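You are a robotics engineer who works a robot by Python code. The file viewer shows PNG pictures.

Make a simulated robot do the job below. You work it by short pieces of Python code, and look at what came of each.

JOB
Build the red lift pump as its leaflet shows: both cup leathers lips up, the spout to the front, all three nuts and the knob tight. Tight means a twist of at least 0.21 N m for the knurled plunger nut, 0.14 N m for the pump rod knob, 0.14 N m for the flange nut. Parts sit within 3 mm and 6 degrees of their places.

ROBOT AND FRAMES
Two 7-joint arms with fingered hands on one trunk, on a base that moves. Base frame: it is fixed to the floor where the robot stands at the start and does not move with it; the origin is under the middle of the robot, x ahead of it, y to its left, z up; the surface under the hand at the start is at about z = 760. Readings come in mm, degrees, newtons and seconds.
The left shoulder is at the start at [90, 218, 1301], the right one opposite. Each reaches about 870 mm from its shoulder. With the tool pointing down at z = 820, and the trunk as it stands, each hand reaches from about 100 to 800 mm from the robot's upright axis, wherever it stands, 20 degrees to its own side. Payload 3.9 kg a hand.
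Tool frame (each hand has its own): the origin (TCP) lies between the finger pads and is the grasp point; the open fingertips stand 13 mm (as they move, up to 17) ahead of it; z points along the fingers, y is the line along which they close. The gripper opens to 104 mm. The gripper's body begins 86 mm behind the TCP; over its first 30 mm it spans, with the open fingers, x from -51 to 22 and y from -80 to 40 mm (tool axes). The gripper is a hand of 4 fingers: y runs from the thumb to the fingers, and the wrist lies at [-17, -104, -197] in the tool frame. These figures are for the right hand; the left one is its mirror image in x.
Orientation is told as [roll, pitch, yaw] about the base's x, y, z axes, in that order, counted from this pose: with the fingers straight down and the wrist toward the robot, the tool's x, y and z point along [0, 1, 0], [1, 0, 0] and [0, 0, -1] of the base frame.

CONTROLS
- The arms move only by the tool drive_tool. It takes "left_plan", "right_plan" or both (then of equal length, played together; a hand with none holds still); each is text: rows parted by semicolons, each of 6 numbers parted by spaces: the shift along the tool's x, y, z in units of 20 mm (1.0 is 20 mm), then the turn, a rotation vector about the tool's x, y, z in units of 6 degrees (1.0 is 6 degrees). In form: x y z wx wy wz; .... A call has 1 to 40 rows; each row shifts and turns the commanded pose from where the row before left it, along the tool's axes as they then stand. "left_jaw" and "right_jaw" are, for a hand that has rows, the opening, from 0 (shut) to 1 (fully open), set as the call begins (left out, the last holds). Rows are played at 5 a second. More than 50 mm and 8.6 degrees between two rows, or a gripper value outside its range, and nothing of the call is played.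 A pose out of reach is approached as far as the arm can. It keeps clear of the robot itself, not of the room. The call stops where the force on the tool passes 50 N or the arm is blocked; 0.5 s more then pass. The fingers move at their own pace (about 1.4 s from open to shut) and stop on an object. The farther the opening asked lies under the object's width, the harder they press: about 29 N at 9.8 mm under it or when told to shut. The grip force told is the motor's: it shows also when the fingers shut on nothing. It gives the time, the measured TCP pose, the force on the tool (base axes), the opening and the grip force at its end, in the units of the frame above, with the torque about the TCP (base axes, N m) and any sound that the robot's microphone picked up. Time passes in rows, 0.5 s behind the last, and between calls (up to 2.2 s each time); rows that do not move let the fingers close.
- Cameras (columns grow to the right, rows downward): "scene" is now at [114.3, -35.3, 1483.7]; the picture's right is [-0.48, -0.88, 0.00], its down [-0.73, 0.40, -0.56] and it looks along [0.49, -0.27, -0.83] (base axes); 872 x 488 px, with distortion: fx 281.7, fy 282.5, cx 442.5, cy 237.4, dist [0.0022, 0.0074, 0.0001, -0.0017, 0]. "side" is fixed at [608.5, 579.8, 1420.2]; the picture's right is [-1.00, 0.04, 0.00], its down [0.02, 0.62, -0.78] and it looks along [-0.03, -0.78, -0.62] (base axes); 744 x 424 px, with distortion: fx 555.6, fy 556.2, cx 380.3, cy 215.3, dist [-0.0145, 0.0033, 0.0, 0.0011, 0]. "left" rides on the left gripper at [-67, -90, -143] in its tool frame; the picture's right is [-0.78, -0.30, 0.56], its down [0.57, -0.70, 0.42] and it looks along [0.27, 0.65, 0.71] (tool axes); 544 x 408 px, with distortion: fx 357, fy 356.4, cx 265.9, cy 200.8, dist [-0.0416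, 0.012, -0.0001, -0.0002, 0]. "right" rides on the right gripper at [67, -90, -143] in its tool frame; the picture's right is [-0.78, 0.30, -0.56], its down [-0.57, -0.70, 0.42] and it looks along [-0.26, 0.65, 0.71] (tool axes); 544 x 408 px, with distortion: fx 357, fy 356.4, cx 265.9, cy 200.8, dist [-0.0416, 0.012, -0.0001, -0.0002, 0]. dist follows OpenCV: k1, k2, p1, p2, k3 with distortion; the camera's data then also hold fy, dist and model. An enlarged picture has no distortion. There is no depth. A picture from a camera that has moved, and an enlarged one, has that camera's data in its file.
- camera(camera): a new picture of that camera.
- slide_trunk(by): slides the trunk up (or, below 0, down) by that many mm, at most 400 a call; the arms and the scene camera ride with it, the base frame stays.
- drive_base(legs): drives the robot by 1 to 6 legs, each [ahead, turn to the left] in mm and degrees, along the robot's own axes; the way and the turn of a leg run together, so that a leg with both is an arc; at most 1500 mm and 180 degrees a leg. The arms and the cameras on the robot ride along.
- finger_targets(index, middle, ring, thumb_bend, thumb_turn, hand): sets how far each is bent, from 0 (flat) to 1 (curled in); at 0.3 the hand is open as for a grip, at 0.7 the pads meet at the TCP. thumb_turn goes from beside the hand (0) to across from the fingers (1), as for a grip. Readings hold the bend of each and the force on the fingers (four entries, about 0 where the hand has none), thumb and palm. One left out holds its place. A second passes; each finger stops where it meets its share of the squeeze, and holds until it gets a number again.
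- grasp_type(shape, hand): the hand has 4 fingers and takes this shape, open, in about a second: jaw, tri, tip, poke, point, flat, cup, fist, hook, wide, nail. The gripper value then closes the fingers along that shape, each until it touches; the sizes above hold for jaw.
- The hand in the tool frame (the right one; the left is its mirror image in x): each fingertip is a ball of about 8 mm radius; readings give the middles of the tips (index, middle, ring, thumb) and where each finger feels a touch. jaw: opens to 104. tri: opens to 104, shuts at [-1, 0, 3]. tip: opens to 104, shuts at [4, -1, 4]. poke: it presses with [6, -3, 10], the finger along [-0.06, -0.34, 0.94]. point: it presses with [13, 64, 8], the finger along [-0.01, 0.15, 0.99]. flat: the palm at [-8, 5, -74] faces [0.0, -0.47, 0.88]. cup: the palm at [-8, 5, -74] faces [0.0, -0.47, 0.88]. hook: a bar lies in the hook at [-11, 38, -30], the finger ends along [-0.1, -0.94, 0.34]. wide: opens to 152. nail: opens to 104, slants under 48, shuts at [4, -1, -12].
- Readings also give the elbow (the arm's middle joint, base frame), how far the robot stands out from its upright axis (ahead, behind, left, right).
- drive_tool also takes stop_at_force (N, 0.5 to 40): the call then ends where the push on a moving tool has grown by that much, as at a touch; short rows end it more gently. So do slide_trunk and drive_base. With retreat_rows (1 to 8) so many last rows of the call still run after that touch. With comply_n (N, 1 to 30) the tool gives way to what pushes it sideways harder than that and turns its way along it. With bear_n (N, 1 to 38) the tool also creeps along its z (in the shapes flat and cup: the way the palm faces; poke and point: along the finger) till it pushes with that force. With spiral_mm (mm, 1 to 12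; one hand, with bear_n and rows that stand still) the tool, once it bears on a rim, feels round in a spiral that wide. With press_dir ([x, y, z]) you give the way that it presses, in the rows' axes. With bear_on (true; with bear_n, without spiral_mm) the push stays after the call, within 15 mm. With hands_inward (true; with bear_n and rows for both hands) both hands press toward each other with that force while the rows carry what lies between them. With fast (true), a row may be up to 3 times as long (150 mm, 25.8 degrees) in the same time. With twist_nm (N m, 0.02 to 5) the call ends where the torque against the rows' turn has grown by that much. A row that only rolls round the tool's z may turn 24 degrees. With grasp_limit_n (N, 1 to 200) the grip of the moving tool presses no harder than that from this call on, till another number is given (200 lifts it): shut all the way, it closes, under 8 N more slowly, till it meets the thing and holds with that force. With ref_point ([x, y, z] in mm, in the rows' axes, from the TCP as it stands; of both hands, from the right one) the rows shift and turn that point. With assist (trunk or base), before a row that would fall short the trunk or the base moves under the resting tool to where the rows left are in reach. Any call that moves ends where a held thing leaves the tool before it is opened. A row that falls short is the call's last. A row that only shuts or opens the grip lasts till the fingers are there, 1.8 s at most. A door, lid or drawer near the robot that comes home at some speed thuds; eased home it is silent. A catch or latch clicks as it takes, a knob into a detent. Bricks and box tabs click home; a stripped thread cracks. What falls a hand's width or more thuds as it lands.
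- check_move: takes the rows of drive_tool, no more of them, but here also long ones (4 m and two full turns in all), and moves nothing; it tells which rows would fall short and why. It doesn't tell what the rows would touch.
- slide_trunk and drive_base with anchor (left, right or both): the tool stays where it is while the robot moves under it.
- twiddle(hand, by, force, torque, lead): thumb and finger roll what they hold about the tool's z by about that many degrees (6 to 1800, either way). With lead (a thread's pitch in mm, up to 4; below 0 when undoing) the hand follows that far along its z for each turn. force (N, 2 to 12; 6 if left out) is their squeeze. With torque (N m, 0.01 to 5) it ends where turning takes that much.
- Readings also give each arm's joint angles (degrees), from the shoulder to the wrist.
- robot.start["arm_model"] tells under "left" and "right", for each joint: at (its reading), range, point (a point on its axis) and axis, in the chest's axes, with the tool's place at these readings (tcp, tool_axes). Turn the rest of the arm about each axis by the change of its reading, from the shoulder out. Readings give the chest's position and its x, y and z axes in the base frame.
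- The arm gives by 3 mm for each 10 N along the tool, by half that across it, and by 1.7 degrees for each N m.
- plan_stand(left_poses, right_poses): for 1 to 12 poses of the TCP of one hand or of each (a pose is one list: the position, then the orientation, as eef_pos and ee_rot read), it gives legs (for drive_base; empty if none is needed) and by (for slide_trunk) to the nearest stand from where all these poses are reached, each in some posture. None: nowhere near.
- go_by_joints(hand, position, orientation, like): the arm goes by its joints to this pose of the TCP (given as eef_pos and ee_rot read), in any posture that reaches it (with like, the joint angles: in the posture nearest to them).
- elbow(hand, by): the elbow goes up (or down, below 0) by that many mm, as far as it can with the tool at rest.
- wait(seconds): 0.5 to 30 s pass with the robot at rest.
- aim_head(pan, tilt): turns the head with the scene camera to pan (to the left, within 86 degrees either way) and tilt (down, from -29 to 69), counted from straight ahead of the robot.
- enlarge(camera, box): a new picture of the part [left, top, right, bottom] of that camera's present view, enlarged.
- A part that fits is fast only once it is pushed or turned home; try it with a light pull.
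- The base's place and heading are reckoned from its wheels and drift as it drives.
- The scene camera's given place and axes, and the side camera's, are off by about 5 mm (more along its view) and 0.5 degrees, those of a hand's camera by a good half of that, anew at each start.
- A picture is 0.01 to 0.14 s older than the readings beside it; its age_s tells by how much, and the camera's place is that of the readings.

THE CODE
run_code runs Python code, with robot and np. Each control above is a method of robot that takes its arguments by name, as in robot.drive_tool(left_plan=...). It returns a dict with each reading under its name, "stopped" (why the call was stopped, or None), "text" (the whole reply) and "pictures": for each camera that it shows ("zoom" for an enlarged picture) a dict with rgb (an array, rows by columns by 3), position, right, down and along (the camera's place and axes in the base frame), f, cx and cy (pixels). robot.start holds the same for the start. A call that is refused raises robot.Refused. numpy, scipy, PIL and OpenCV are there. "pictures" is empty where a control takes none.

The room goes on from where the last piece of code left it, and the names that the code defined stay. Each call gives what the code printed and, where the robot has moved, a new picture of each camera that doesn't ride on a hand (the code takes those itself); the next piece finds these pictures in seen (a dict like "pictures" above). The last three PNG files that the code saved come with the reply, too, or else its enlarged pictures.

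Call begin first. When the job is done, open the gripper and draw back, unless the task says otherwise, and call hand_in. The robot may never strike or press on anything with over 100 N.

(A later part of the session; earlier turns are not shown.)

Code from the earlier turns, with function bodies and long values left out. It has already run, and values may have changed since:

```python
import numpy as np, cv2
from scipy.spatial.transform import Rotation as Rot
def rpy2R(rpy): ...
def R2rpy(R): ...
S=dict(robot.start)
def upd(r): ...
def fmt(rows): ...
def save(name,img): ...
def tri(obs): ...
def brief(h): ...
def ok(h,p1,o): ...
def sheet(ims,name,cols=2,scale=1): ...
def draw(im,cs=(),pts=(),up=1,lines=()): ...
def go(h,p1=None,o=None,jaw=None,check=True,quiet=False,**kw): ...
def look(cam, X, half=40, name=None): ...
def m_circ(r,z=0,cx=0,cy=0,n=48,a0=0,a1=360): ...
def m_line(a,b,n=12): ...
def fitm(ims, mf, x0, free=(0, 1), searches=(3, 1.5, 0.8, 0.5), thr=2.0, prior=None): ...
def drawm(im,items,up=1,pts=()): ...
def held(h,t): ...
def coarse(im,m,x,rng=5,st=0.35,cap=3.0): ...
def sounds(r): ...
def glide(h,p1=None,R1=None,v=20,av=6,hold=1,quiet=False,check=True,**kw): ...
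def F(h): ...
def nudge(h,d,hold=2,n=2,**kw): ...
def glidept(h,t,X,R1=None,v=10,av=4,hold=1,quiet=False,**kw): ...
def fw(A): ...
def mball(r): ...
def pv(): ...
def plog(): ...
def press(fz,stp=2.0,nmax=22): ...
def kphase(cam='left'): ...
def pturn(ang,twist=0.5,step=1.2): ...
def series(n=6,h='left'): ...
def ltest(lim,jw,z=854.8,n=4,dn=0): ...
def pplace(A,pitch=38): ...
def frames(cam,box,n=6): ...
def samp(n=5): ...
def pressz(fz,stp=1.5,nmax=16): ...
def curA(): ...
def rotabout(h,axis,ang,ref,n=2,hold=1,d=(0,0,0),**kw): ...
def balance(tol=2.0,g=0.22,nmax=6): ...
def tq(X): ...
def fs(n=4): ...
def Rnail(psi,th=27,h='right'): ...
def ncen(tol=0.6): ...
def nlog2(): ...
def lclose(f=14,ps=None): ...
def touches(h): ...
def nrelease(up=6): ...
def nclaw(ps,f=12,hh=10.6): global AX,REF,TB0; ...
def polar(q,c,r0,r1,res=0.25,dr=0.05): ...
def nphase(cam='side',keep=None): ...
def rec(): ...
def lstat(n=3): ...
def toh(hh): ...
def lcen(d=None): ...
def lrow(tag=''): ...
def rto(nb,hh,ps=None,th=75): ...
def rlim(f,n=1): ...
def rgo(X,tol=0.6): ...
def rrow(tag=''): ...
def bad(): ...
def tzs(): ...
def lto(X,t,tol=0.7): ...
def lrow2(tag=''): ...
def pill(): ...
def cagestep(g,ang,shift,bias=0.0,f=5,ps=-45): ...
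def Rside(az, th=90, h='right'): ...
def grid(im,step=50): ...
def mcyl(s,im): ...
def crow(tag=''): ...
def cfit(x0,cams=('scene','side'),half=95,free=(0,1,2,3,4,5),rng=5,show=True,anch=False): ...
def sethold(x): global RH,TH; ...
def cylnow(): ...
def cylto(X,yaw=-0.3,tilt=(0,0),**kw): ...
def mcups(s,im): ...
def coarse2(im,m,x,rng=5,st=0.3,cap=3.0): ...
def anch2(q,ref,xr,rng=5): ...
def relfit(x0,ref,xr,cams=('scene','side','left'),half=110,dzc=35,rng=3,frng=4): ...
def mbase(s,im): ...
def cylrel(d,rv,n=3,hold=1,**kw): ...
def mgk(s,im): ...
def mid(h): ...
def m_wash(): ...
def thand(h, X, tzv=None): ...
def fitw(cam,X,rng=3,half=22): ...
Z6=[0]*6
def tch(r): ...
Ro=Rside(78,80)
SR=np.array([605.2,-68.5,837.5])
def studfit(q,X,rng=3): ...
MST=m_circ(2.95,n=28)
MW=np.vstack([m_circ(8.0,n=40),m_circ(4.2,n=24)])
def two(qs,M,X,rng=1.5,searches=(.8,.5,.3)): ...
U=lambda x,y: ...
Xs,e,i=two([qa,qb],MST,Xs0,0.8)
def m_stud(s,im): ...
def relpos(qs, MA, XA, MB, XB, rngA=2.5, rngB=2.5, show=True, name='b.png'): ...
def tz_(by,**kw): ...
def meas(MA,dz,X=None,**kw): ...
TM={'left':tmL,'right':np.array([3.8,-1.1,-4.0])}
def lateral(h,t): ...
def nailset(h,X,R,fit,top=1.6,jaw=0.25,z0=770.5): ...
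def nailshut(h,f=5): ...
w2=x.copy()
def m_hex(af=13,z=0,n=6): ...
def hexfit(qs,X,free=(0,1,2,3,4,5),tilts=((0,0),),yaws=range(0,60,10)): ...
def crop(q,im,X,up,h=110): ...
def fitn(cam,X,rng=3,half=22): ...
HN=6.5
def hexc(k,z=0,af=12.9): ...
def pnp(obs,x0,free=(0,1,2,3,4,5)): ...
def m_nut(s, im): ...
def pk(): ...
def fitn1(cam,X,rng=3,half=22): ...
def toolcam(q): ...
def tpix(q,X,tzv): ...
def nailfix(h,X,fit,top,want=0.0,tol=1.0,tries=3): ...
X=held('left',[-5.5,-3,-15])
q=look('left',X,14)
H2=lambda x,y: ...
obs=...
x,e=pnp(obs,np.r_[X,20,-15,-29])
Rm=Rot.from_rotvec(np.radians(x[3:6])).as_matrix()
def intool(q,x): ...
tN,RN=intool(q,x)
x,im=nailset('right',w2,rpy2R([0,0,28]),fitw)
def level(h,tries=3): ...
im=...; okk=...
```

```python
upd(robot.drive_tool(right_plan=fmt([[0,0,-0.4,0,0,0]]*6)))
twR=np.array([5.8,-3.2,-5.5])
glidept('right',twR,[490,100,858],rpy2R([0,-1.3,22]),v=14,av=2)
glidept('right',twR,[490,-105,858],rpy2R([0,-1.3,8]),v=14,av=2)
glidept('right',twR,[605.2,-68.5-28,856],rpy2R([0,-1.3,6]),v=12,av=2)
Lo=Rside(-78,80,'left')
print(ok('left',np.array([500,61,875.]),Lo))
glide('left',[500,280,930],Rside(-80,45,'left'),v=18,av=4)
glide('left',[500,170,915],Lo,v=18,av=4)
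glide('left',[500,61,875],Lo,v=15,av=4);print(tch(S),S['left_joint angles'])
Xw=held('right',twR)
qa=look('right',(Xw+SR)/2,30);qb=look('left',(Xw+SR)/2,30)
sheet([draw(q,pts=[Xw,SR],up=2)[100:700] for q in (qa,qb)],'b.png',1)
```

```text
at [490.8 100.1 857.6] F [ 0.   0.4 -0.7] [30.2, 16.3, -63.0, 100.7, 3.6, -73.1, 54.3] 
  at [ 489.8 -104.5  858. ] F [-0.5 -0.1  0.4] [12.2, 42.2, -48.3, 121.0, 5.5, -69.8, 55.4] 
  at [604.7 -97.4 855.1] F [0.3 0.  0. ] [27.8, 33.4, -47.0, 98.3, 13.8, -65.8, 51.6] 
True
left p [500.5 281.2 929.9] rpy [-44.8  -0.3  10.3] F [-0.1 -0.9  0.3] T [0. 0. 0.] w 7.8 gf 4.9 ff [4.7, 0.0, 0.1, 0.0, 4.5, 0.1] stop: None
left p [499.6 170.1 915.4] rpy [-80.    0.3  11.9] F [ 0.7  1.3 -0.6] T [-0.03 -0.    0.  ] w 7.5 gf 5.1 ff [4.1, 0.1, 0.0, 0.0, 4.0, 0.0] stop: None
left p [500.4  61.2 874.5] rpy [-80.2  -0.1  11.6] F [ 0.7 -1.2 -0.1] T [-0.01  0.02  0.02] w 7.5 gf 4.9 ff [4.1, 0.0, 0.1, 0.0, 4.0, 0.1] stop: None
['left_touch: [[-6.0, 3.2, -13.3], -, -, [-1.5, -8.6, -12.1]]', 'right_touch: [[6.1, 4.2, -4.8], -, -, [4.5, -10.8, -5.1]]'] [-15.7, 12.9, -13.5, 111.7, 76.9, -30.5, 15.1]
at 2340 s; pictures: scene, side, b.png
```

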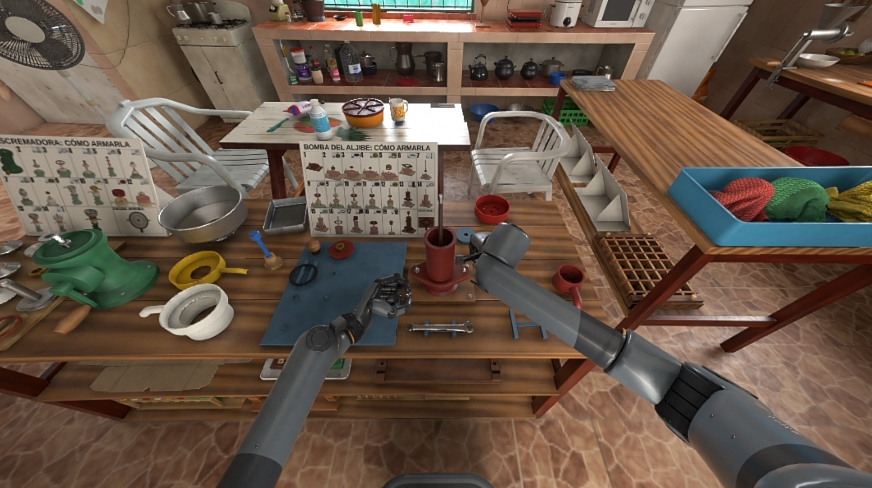

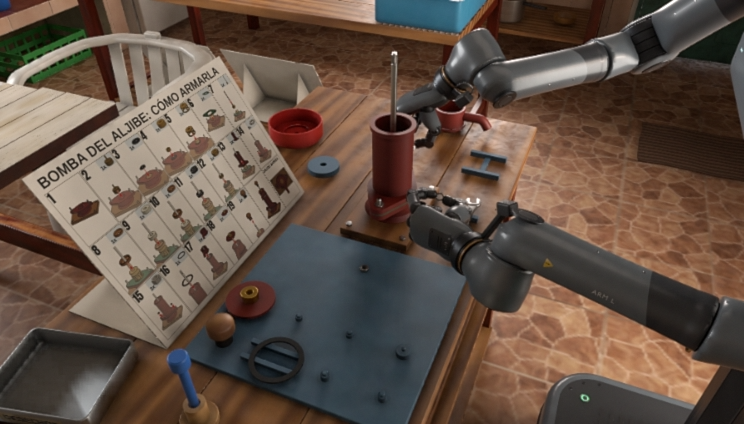

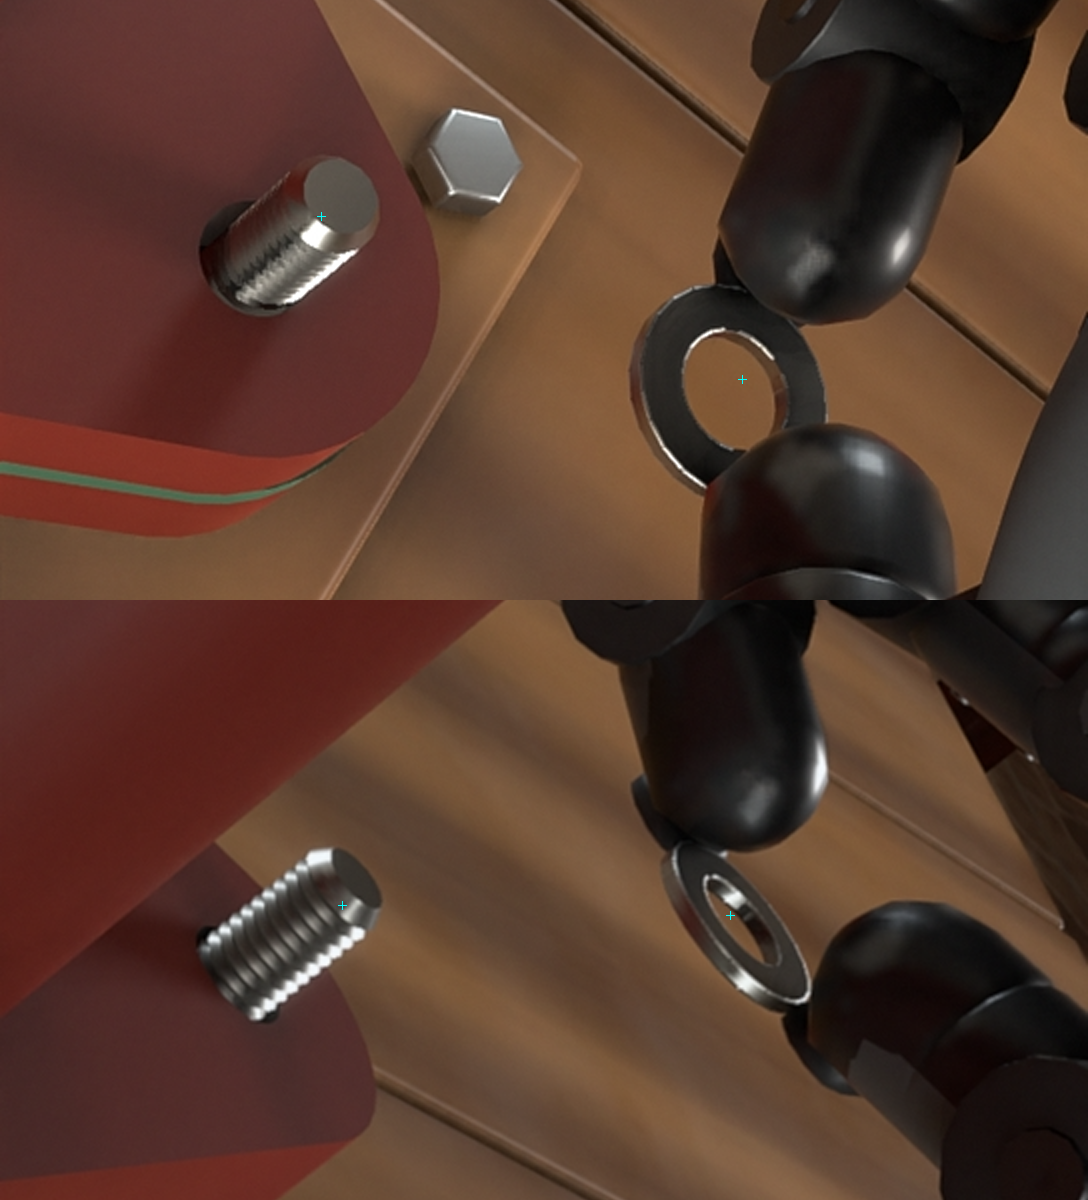

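```python
XL=Xs.copy()
Xs0,e=tri([(qa,U(339,194)),(qb,U(356,279))]);Xw0,e2=tri([(qa,U(735,390)),(qb,U(742,320))]);print(Xs0,e,Xw0,e2)
XR,e,i=two([qa,qb],MST,Xs0,0.8);print('stud',XR,e,i)
Xb,e=tri([(qa,U(252,262)),(qb,U(237,372))]);print('stud foot',Xb,e)
Xw,e,i=two([qa,qb],MW,Xw0,0.8);print('washer',Xw,e,i)
d=XR+[0,0,7.5]-Xw
nudge('right',d,n=8,hold=2,stop_at_force=1.5)
d=meas(MW,7.5,XR)
```

```text
[606.36 -68.41 839.55] [0.02, 0.02] [603.12 -97.22 856.09] [0.11, 0.11]
stud [606.49 -68.53 839.48] [0.09, 0.09] [(25, 0.04), (27, 0.04)]
stud foot [605.32 -67.52 826.68] [0.36, 0.36]
washer [603.08 -97.28 855.93] [0.11, 0.11] [(39, 0.12), (52, 0.09)]
   left B [ 0.3 -0.3  0. ] 56 0.06 A [ 1.5 -1.2  7.5] 47 0.09
   right B [-2.   1.5  0. ] 48 0.03 A [ 1.7 -0.5  7.5] 39 0.1
  rel [ 1.09 -0.42  7.93] [0.28, 0.28]
at 2342 s; pictures: scene, side, b.png
```

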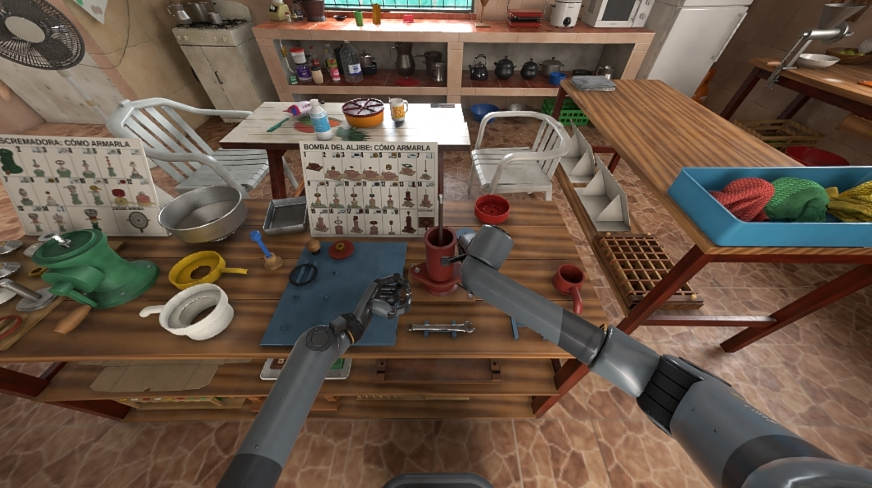

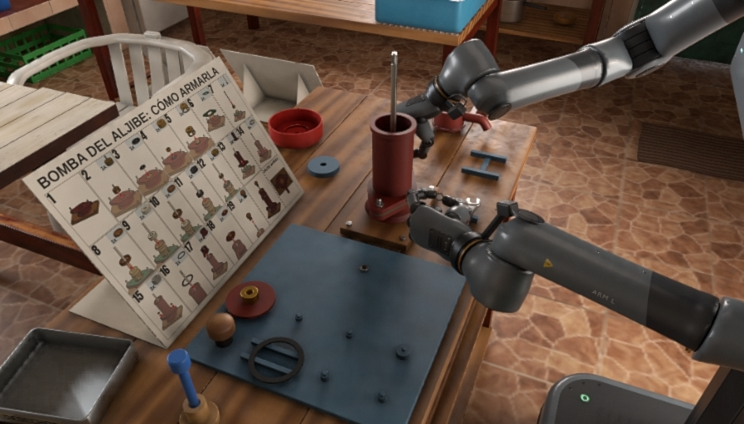

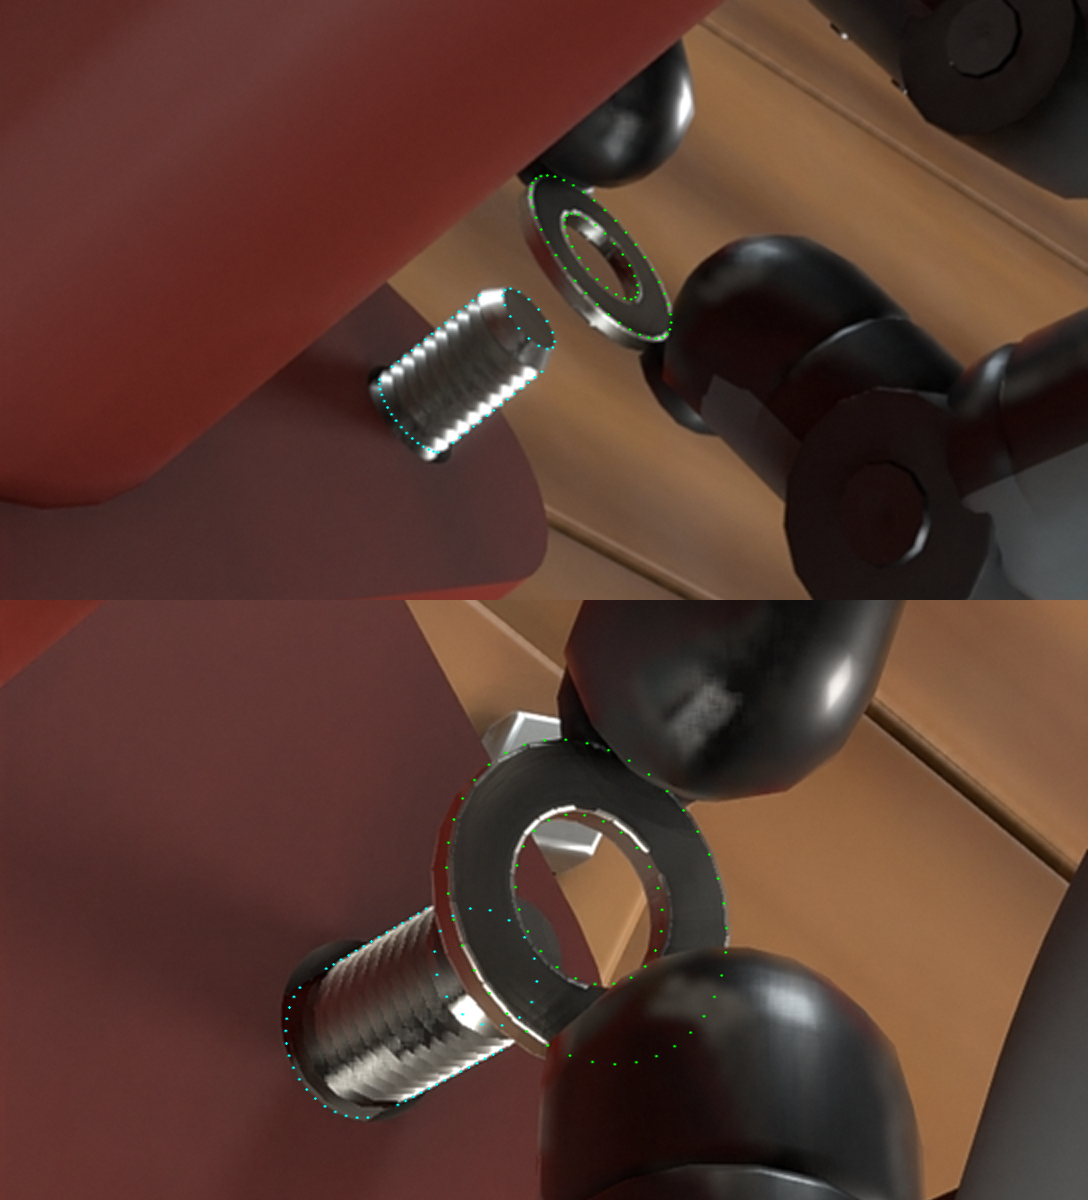

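```python
def m_stud(s,im):
    v=im['position']-m_stud.at;a=np.degrees(np.arctan2(v[1],v[0]))
    o=[m_circ(2.95,n=40)]
    for sg in(1,-1):
        c=np.radians(a+sg*89);o.append(m_line([3.9*np.cos(c),3.9*np.sin(c),-2],[3.9*np.cos(c),3.9*np.sin(c),-11],14))
    return np.vstack(o)
tz_(-4.5);d=meas(MW,3.4,XR);brief('right')
```

```text
left B [ 0.8 -1.3  0. ] 56 0.09 A [ 1.3 -0.7  3.4] 47 0.1
   right B [-0.2  0.2  0. ] 43 0.1 A [0.1 0.6 3.4] 44 0.1
  rel [-0.36  0.93  4.22] [0.09, 0.09]
right p [612.5 -74.9 836.6] rpy [ 0.1 -1.3  5.6] F [-0.2 -0.2 -0.1] T [-0.03 -0.   -0.02] w 6.8 gf 4.6 ff [5.0, 0.0, 0.0, 0.0, 5.1, 0.0] stop: None
at 2343 s; pictures: scene, side, b.png
```

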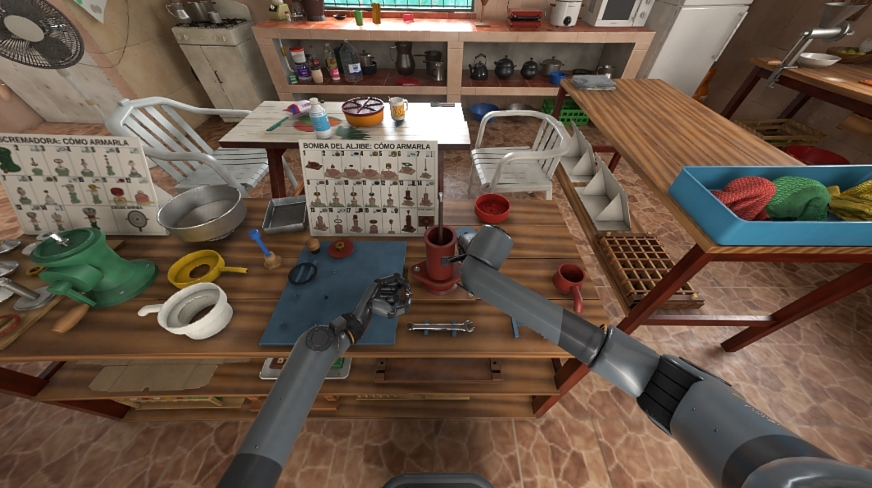

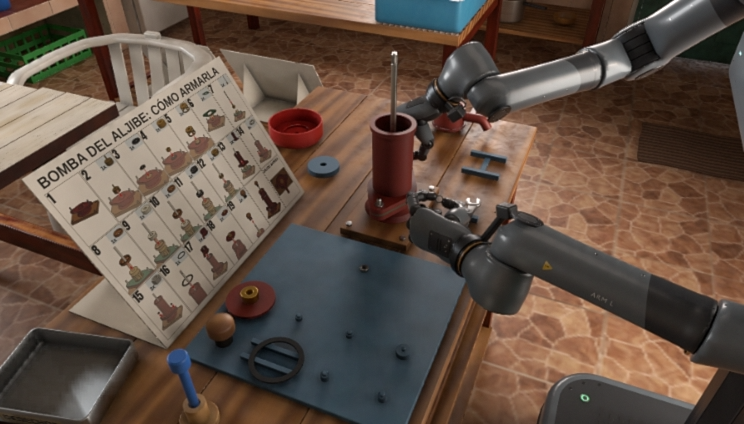

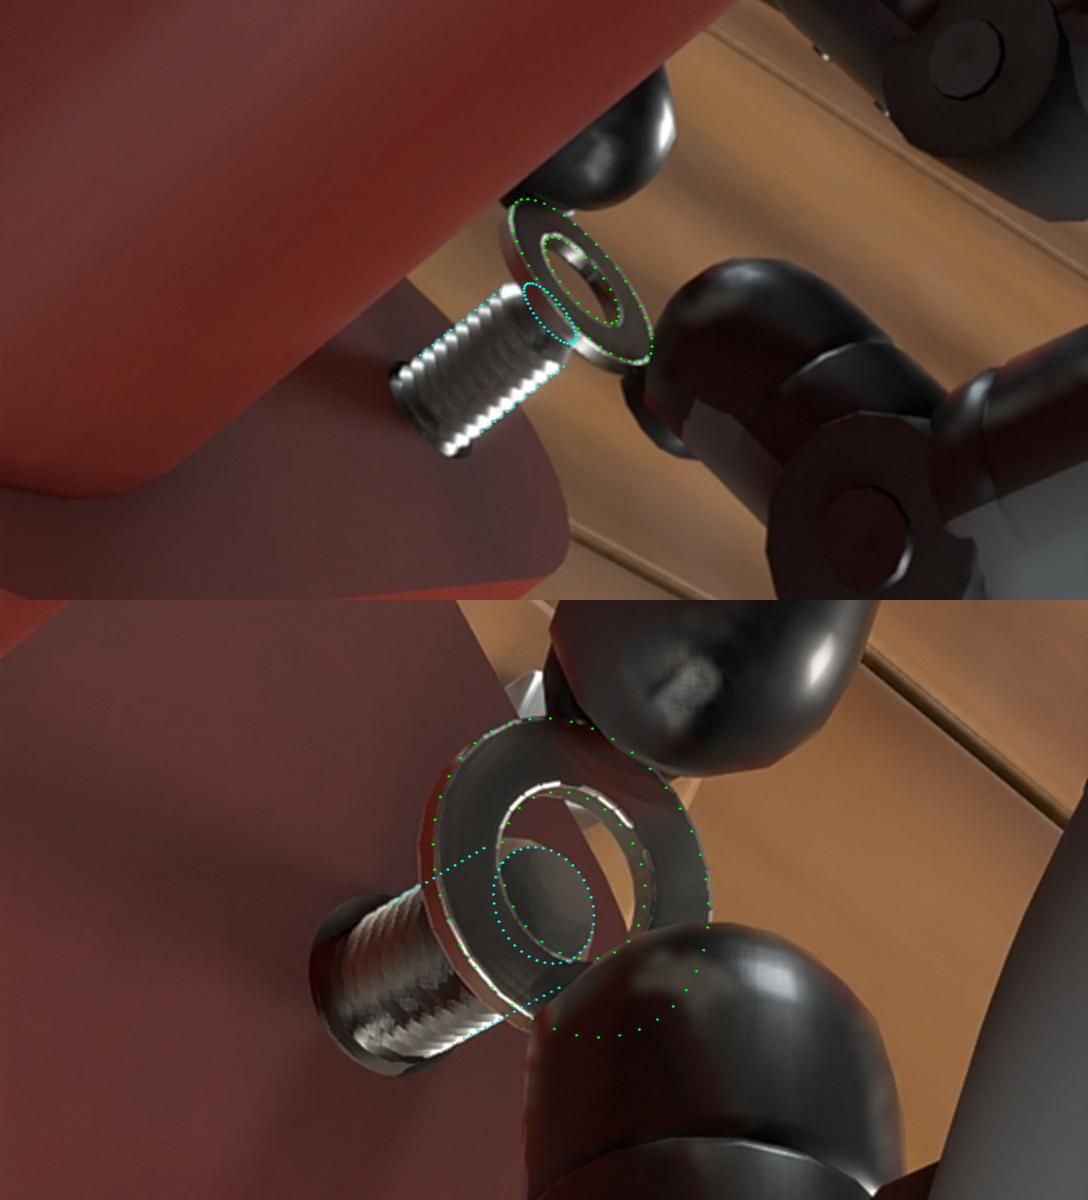

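```python
nudge('right',[0.1,-0.5,0],n=1,hold=1)
tz_(-3.5);brief('right');print(tch(S));d=meas(MW,0.3,XR)
```

```text
right p [612.  -73.8 834.1] rpy [ 0.1 -1.3  5.6] F [0.3 0.6 0. ] T [ 0.04 -0.04  0.01] w 6.8 gf 4.9 ff [4.9, 0.0, 0.1, 0.0, 4.9, 0.1] stop: None
['left_touch: [[-6.1, 3.4, -12.3], -, -, [-2.3, -8.9, -12.5]]', 'right_touch: [[6.5, 3.6, -5.0], -, -, [4.5, -10.3, -5.2]]']
   left B [0.3 0.  0. ] 53 0.07 A [ 1.3 -0.6  0.3] 58 0.06
   right B [-0.7  1.   0. ] 57 0.05 A [0.4 0.4 0.3] 50 0.07
  rel [0.02 0.64 0.94] [0.04, 0.04]
at 2344 s; pictures: scene, side, b.png
```

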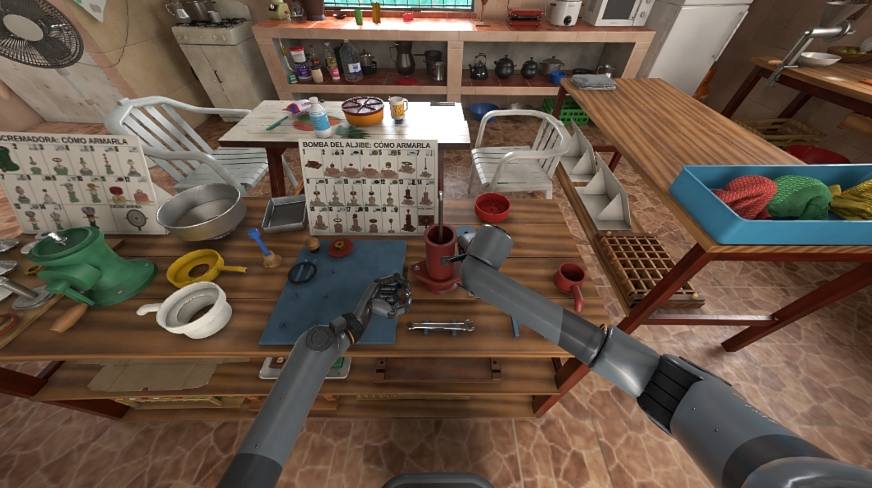

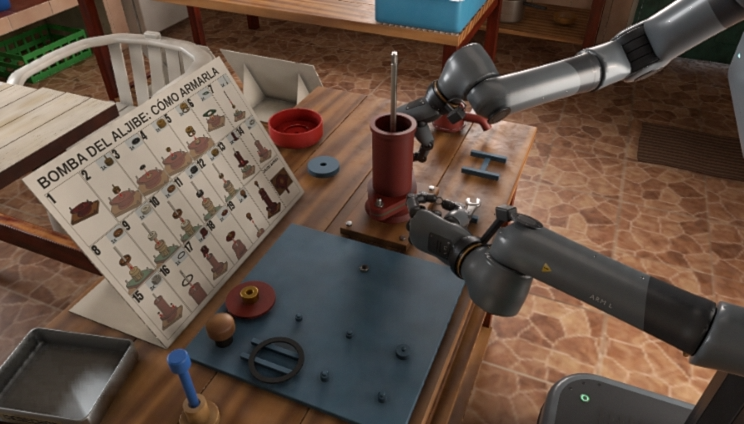

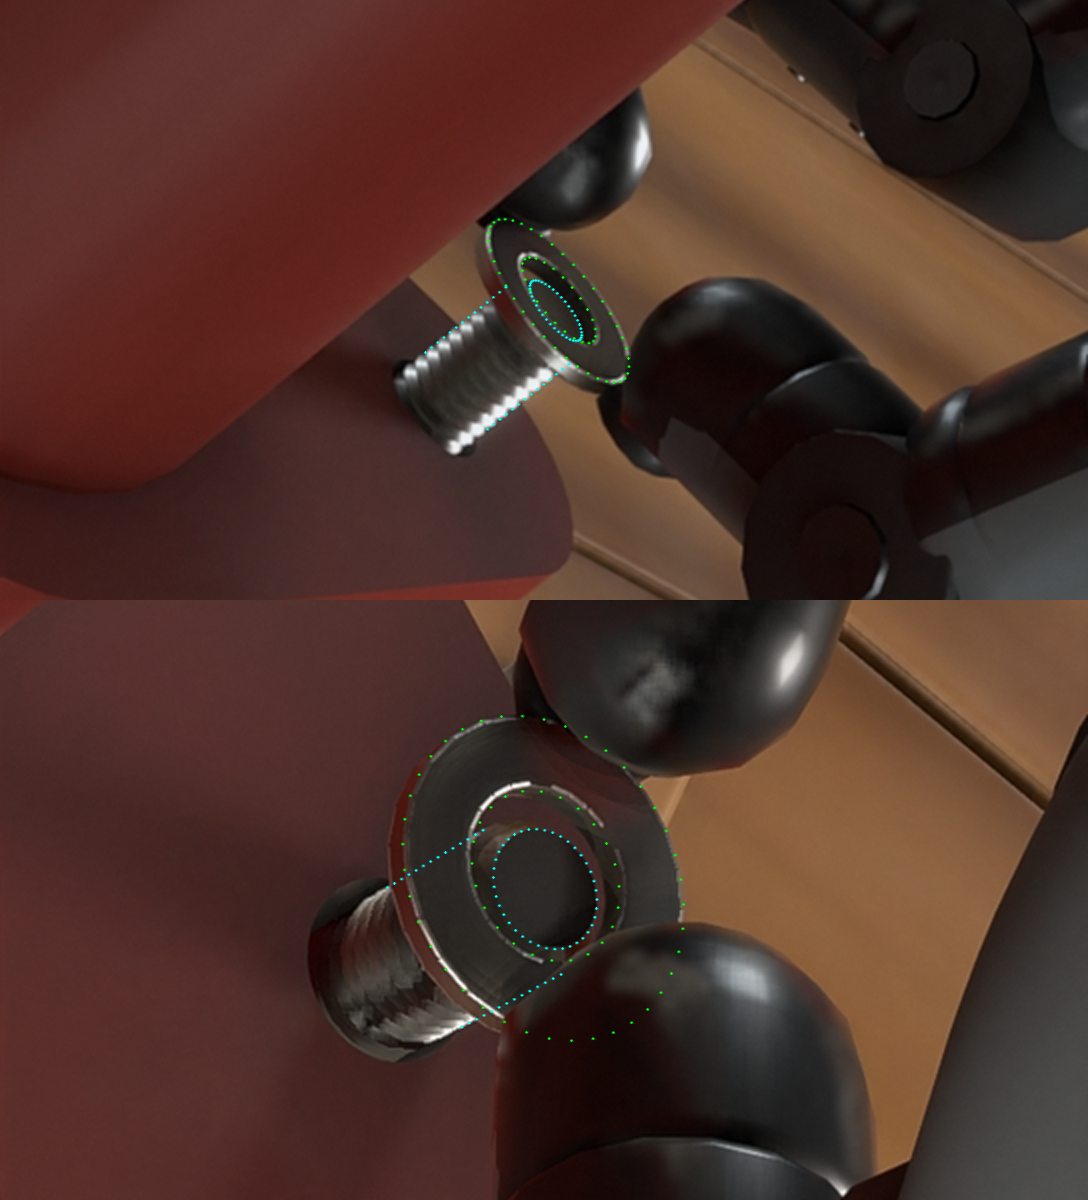

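```python
nudge('right',[0,-0.5,0],n=1,hold=1)
tz_(-2);brief('right');a=look('left',XR+[0,0,-4],20)
if abs(F('right')[2])<1.5:
    tz_(-3);brief('right')
print(tch(S));b=look('left',XR+[0,0,-4],20);c=look('right',XR+[0,0,-4],20)
sheet([a['rgb'],b['rgb'],c['rgb']],'a.png',3)
```

```text
right p [611.9 -75.8 831.4] rpy [ 0.1 -1.3  5.6] F [ 0.5 -0.4  0.6] T [ 0.04 -0.01  0.04] w 6.8 gf 5.1 ff [4.9, 0.1, 0.0, 0.0, 5.0, 0.0] stop: None
right p [612.2 -75.7 829.1] rpy [ 0.1 -1.3  5.6] F [-0.2  0.2 -0.1] T [-0.03 -0.05  0.01] w 6.8 gf 5.1 ff [4.9, 0.0, 0.0, 0.1, 4.9, 0.0] stop: None
['left_touch: [[-6.3, 3.8, -12.0], -, -, [-1.6, -9.4, -11.8]]', 'right_touch: [[5.9, 4.1, -4.9], -, -, [3.8, -11.1, -4.7]]']
at 2345 s; pictures: scene, side, a.png
```

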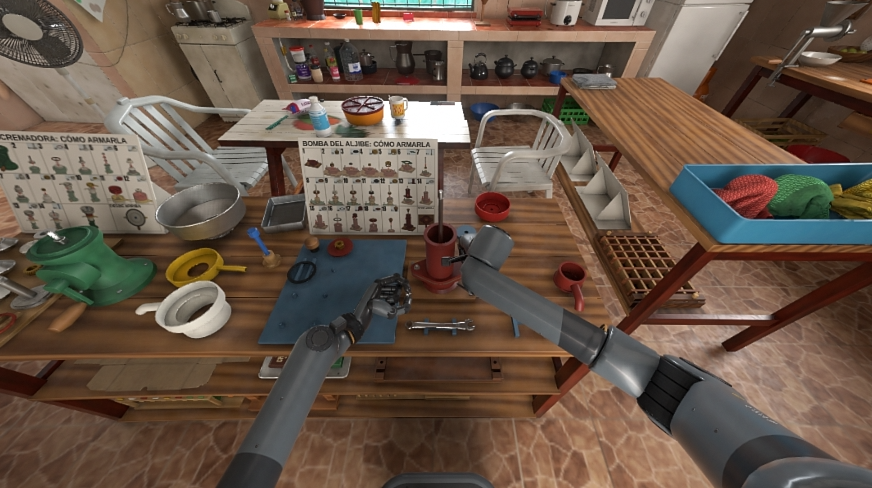

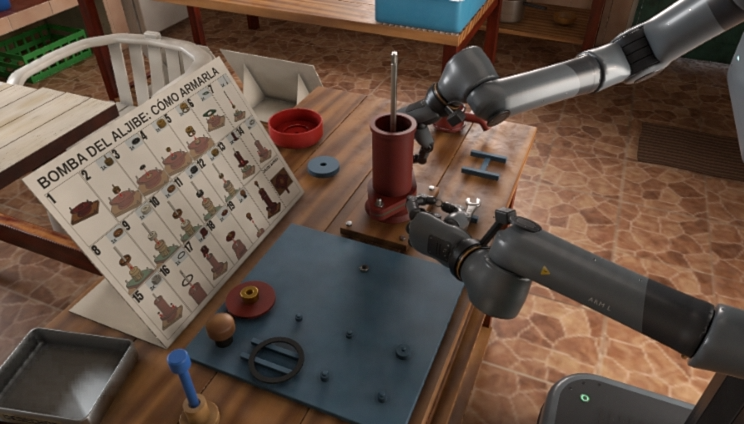

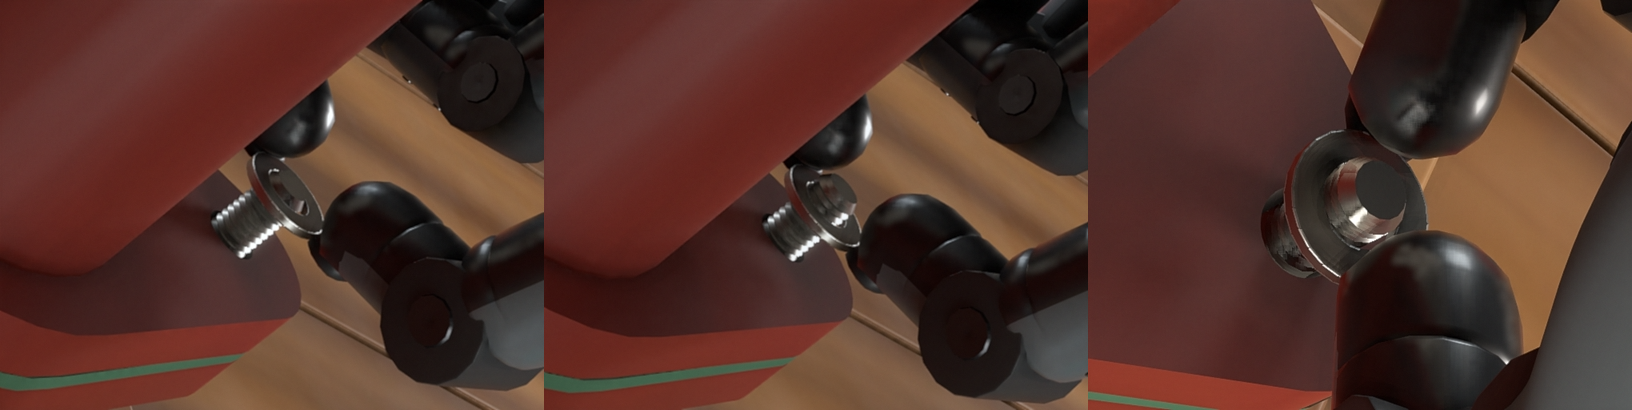

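```python
r=go('right',jaw=0.25,check=False,hold=3);sounds(r)
b=look('left',XR+[0,0,-6],20);c=look('right',XR+[0,0,-6],20)
sheet([b['rgb'],c['rgb']],'a.png',2)
tz_(13)
nudge('right',[0,-4,15],n=3,hold=0,stop_at_force=4);nudge('right',[0,-40,10],n=4,hold=0,stop_at_force=4)
print(tch(S),S['chest position'])
```

```text
right p [612.  -75.7 829. ] rpy [ 0.1 -1.3  5.6] F [ 0.3 -0.1  0. ] T [-0.    0.01 -0.01] w 25.9 gf 0.0 ff [0.0, 0.0, 0.1, 0.1, 0.0, 0.0] stop: None
['left_touch: [[-5.3, 3.0, -12.0], -, -, [-1.6, -9.4, -13.7]]'] [-0.6, -0.6, 1235.8]
at 2351 s; pictures: scene, side, a.png
```

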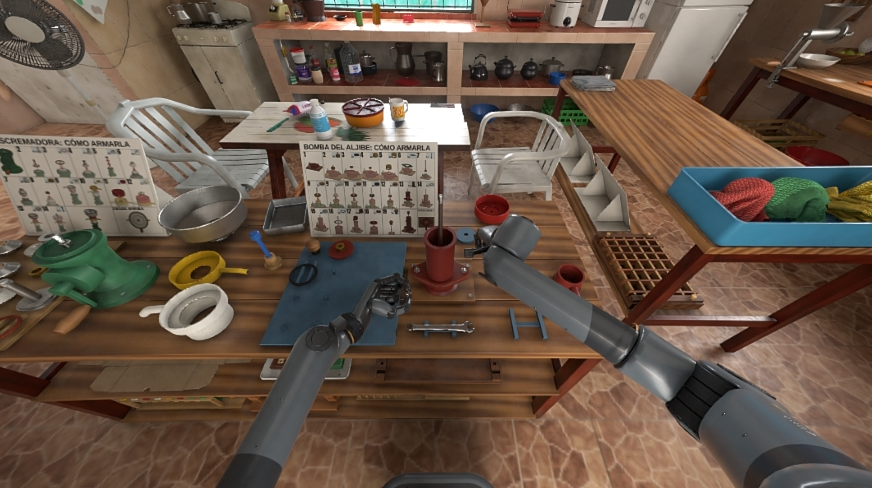

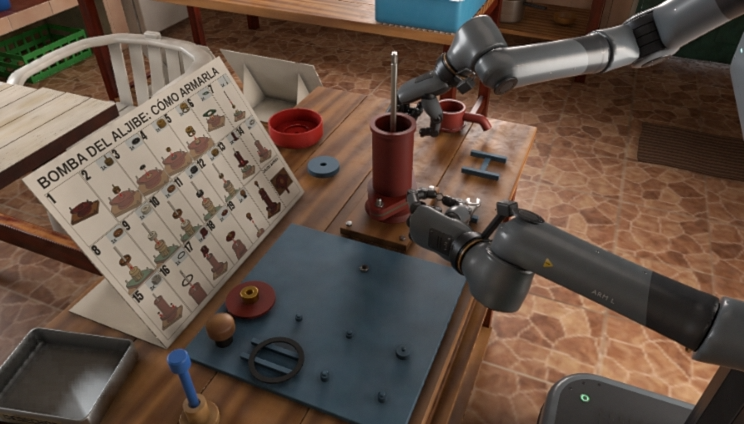

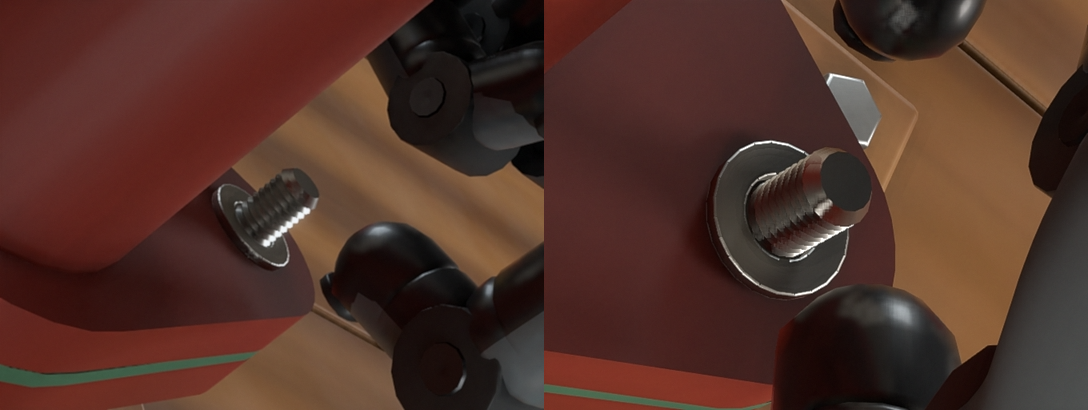

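```python
def levelR(R0_,n):
    a=R0_@n;ax=np.cross(a,[0,0,1.]);return Rot.from_rotvec(ax/np.linalg.norm(ax)*np.arccos(a[2]/np.linalg.norm(a))).as_matrix()@R0_
RL=levelR(rpy2R([0,0,-3]),RN[:,2]);print(R2rpy(RL))
glide('left',[505,170,900],Rside(-85,50,'left'),v=18,av=4)
glidept('left',tN,[590,130,872],RL,v=14,av=3)
glidept('left',tN,XL+[0,24,22],RL,v=10,av=3)
glide('right',[540,-200,930],Rside(90,40),v=18,av=4)
glide('right',[500,-170,920],Ro,v=18,av=4)
glide('right',[500,-70,875],Ro,v=15,av=5);print(tch(S),S['right_joint angles'])
Xn=held('left',tN)
qa=look('left',(Xn+XL)/2,30);qb=look('right',(Xn+XL)/2,30)
sheet([draw(q,pts=[Xn,XL],up=2)[100:700] for q in (qa,qb)],'b.png',1)
```

```text
[-29.08   0.4   -3.1 ]
left p [504.2 168.4 898.7] rpy [-50.3   0.    5.3] F [0.3 0.3 0.5] T [0.01 0.   0.02] w 7.8 gf 4.8 ff [4.3, 0.0, 0.1, 0.0, 4.3, 0.0] stop: None
  at [589.6 131.  872.2] F [-0.7  0.3 -0.1] [11.7, 27.0, -21.3, 102.6, 36.3, -57.0, 34.4] 
  at [606.6  82.8 860.1] F [-0.4 -0.5 -0.6] [16.2, 21.6, -25.6, 96.3, 31.3, -55.3, 37.0] 
right p [ 542.7 -199.7  929.6] rpy [39.6  0.   0.3] F [ 0.4  0.3 -0.8] T [-0.02  0.   -0.03] w 25.9 gf 0.0 ff [0.1, 0.0, 0.0, 0.0, 0.0, 0.0] stop: None
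right p [ 498.1 -171.1  918.6] rpy [ 80.2   0.1 -12. ] F [-0.2  0.   0.6] T [ 0.    0.02 -0.06] w 25.9 gf 0.0 ff [0.1, 0.1, 0.0, 0.0, 0.0, 0.0] stop: None
right p [501.  -69.9 876. ] rpy [ 80.1   0.1 -12. ] F [-1.  -0.5 -0.1] T [-0.02  0.01  0.01] w 25.9 gf 0.0 ff [0.0, 0.1, 0.0, 0.1, 0.1, 0.0] stop: None
['left_touch: [[-6.4, 4.1, -12.6], -, -, [-2.6, -9.5, -12.9]]'] [-12.5, 27.3, -21.1, 112.7, 82.7, -18.1, 20.8]
at 2369 s; pictures: scene, side, b.png
```

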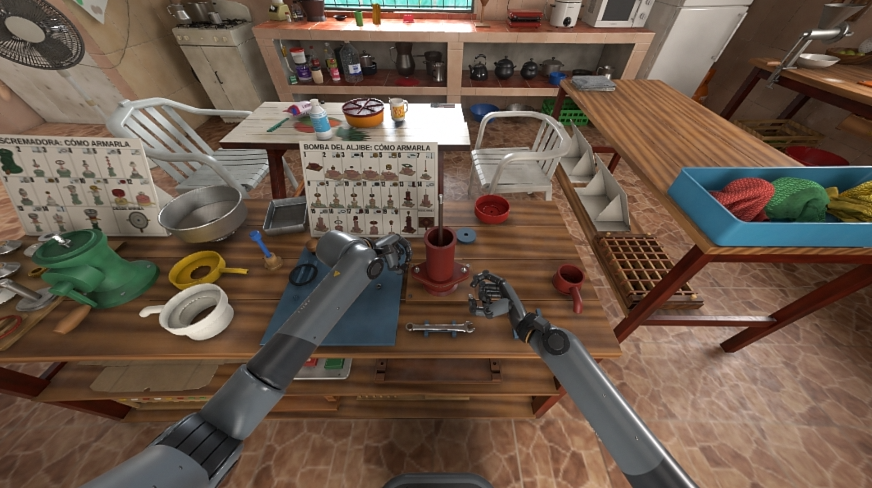

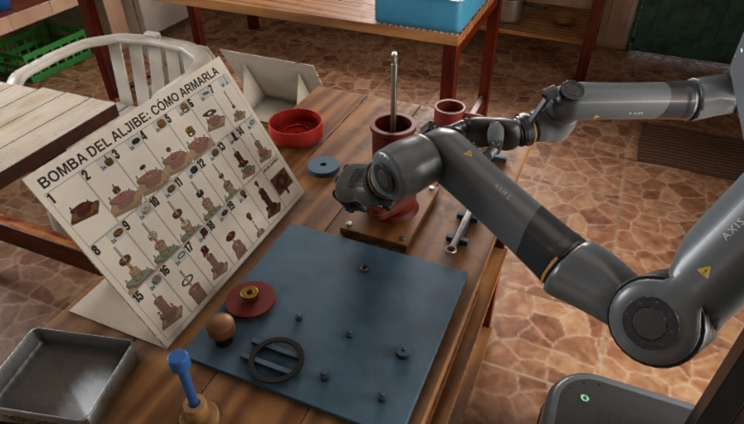

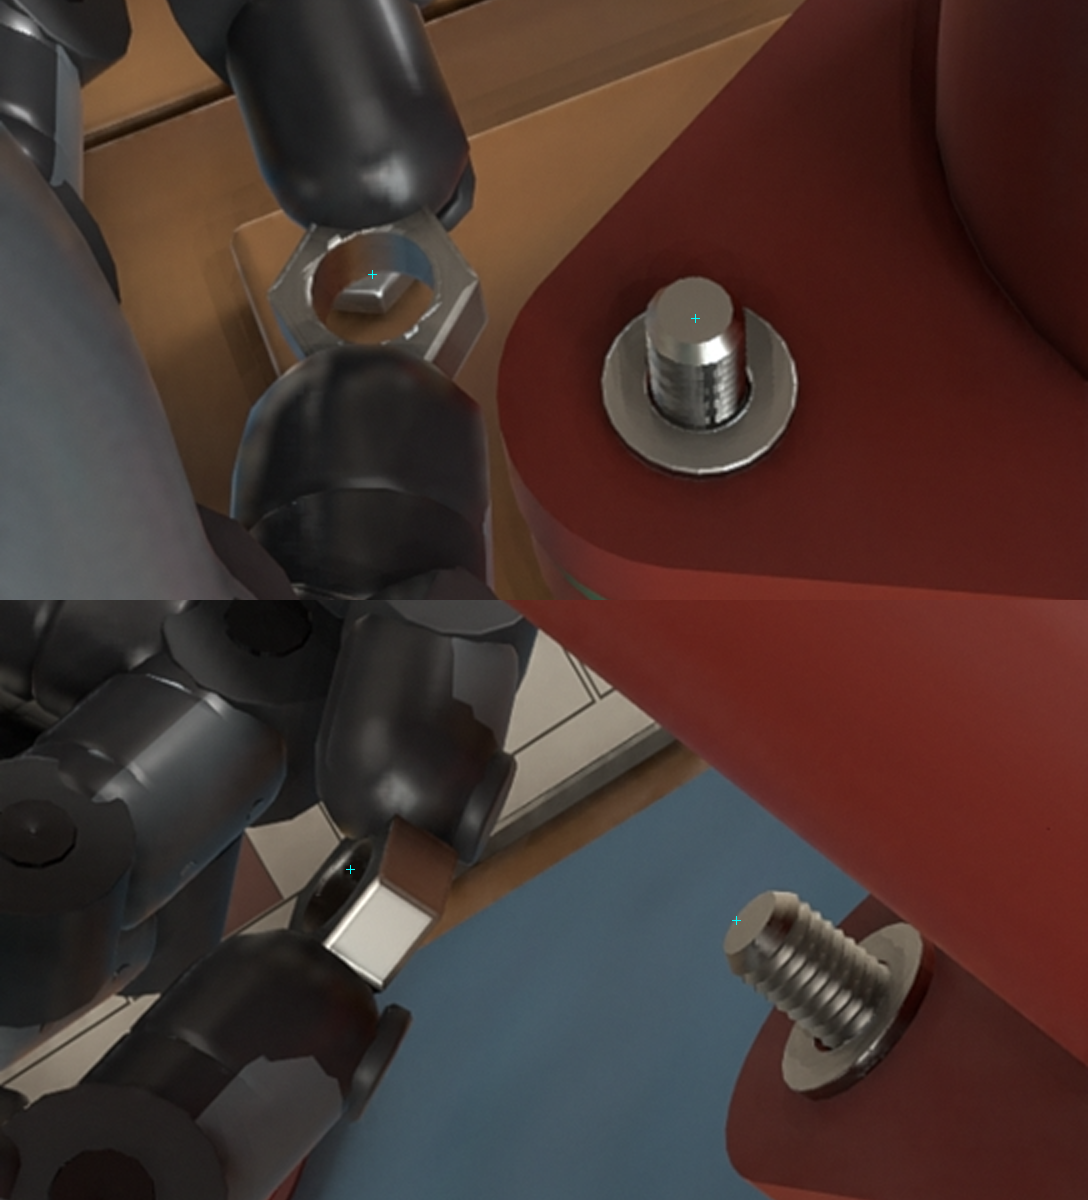

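```python
def anch_stud(q,X,rng=2.5):
    m_stud.at=X;xb,nb,mb=fitm([q],m_stud,coarse(q,m_stud,np.r_[X,0,0,0],rng,st=0.2),searches=(.8,.5,.3))
    q2=dict(q);q2['position']=q['position']+(X-xb[:3]);q2['fit']=((xb[:3]-X).round(1),nb,mb);return q2
A,Bq=anch_stud(qa,XL),anch_stud(qb,XL,3.5);print(A['fit'],Bq['fit'])
obs=[(A,hexc(1),U(268,295)),(A,hexc(-1),U(425,208)),(A,hexc(-2),U(479,279)),(A,hexc(-3),U(424,360)),(A,hexc(-2,-HN),U(486,319)),
 (Bq,hexc(-2),U(378,277)),(Bq,hexc(-1),U(396,218)),(Bq,hexc(-3),U(323,347)),(Bq,hexc(-2,-HN),U(440,317)),(Bq,hexc(-3,-HN),U(381,390)),(Bq,hexc(-1,-HN),U(456,253))]
x,e=pnp(obs,np.r_[Xn,0,0,-15]);print(x[:3]-XL,x[3:],e)
m_nut.x=x
x,n,m=fitm([A,Bq],m_nut,x,free=(0,1,2,3,4,5),searches=(.5,.3));Rm=Rot.from_rotvec(np.radians(x[3:6])).as_matrix();print(x[:3]-XL,x[3:],n,m,Rm[:,2])
sheet([drawm(q,[(m_nut,x),(m_stud,XL)],2)[100:700] for q in (A,Bq)],'b.png',1)
```

```text
(array([ 0.7, -0.3,  0. ]), 62, 0.03) (array([-1.2, -2.1,  0. ]), 65, 0.02)
[-1.14 24.4  22.94] [ -0.37  -1.99 -19.43] 1.481725336169071
[-1.09 24.41 22.9 ] [ -1.81  -3.36 -19.3 ] 115 0.09 [-0.05  0.04  1.  ]
at 2369 s; pictures: b.png
```

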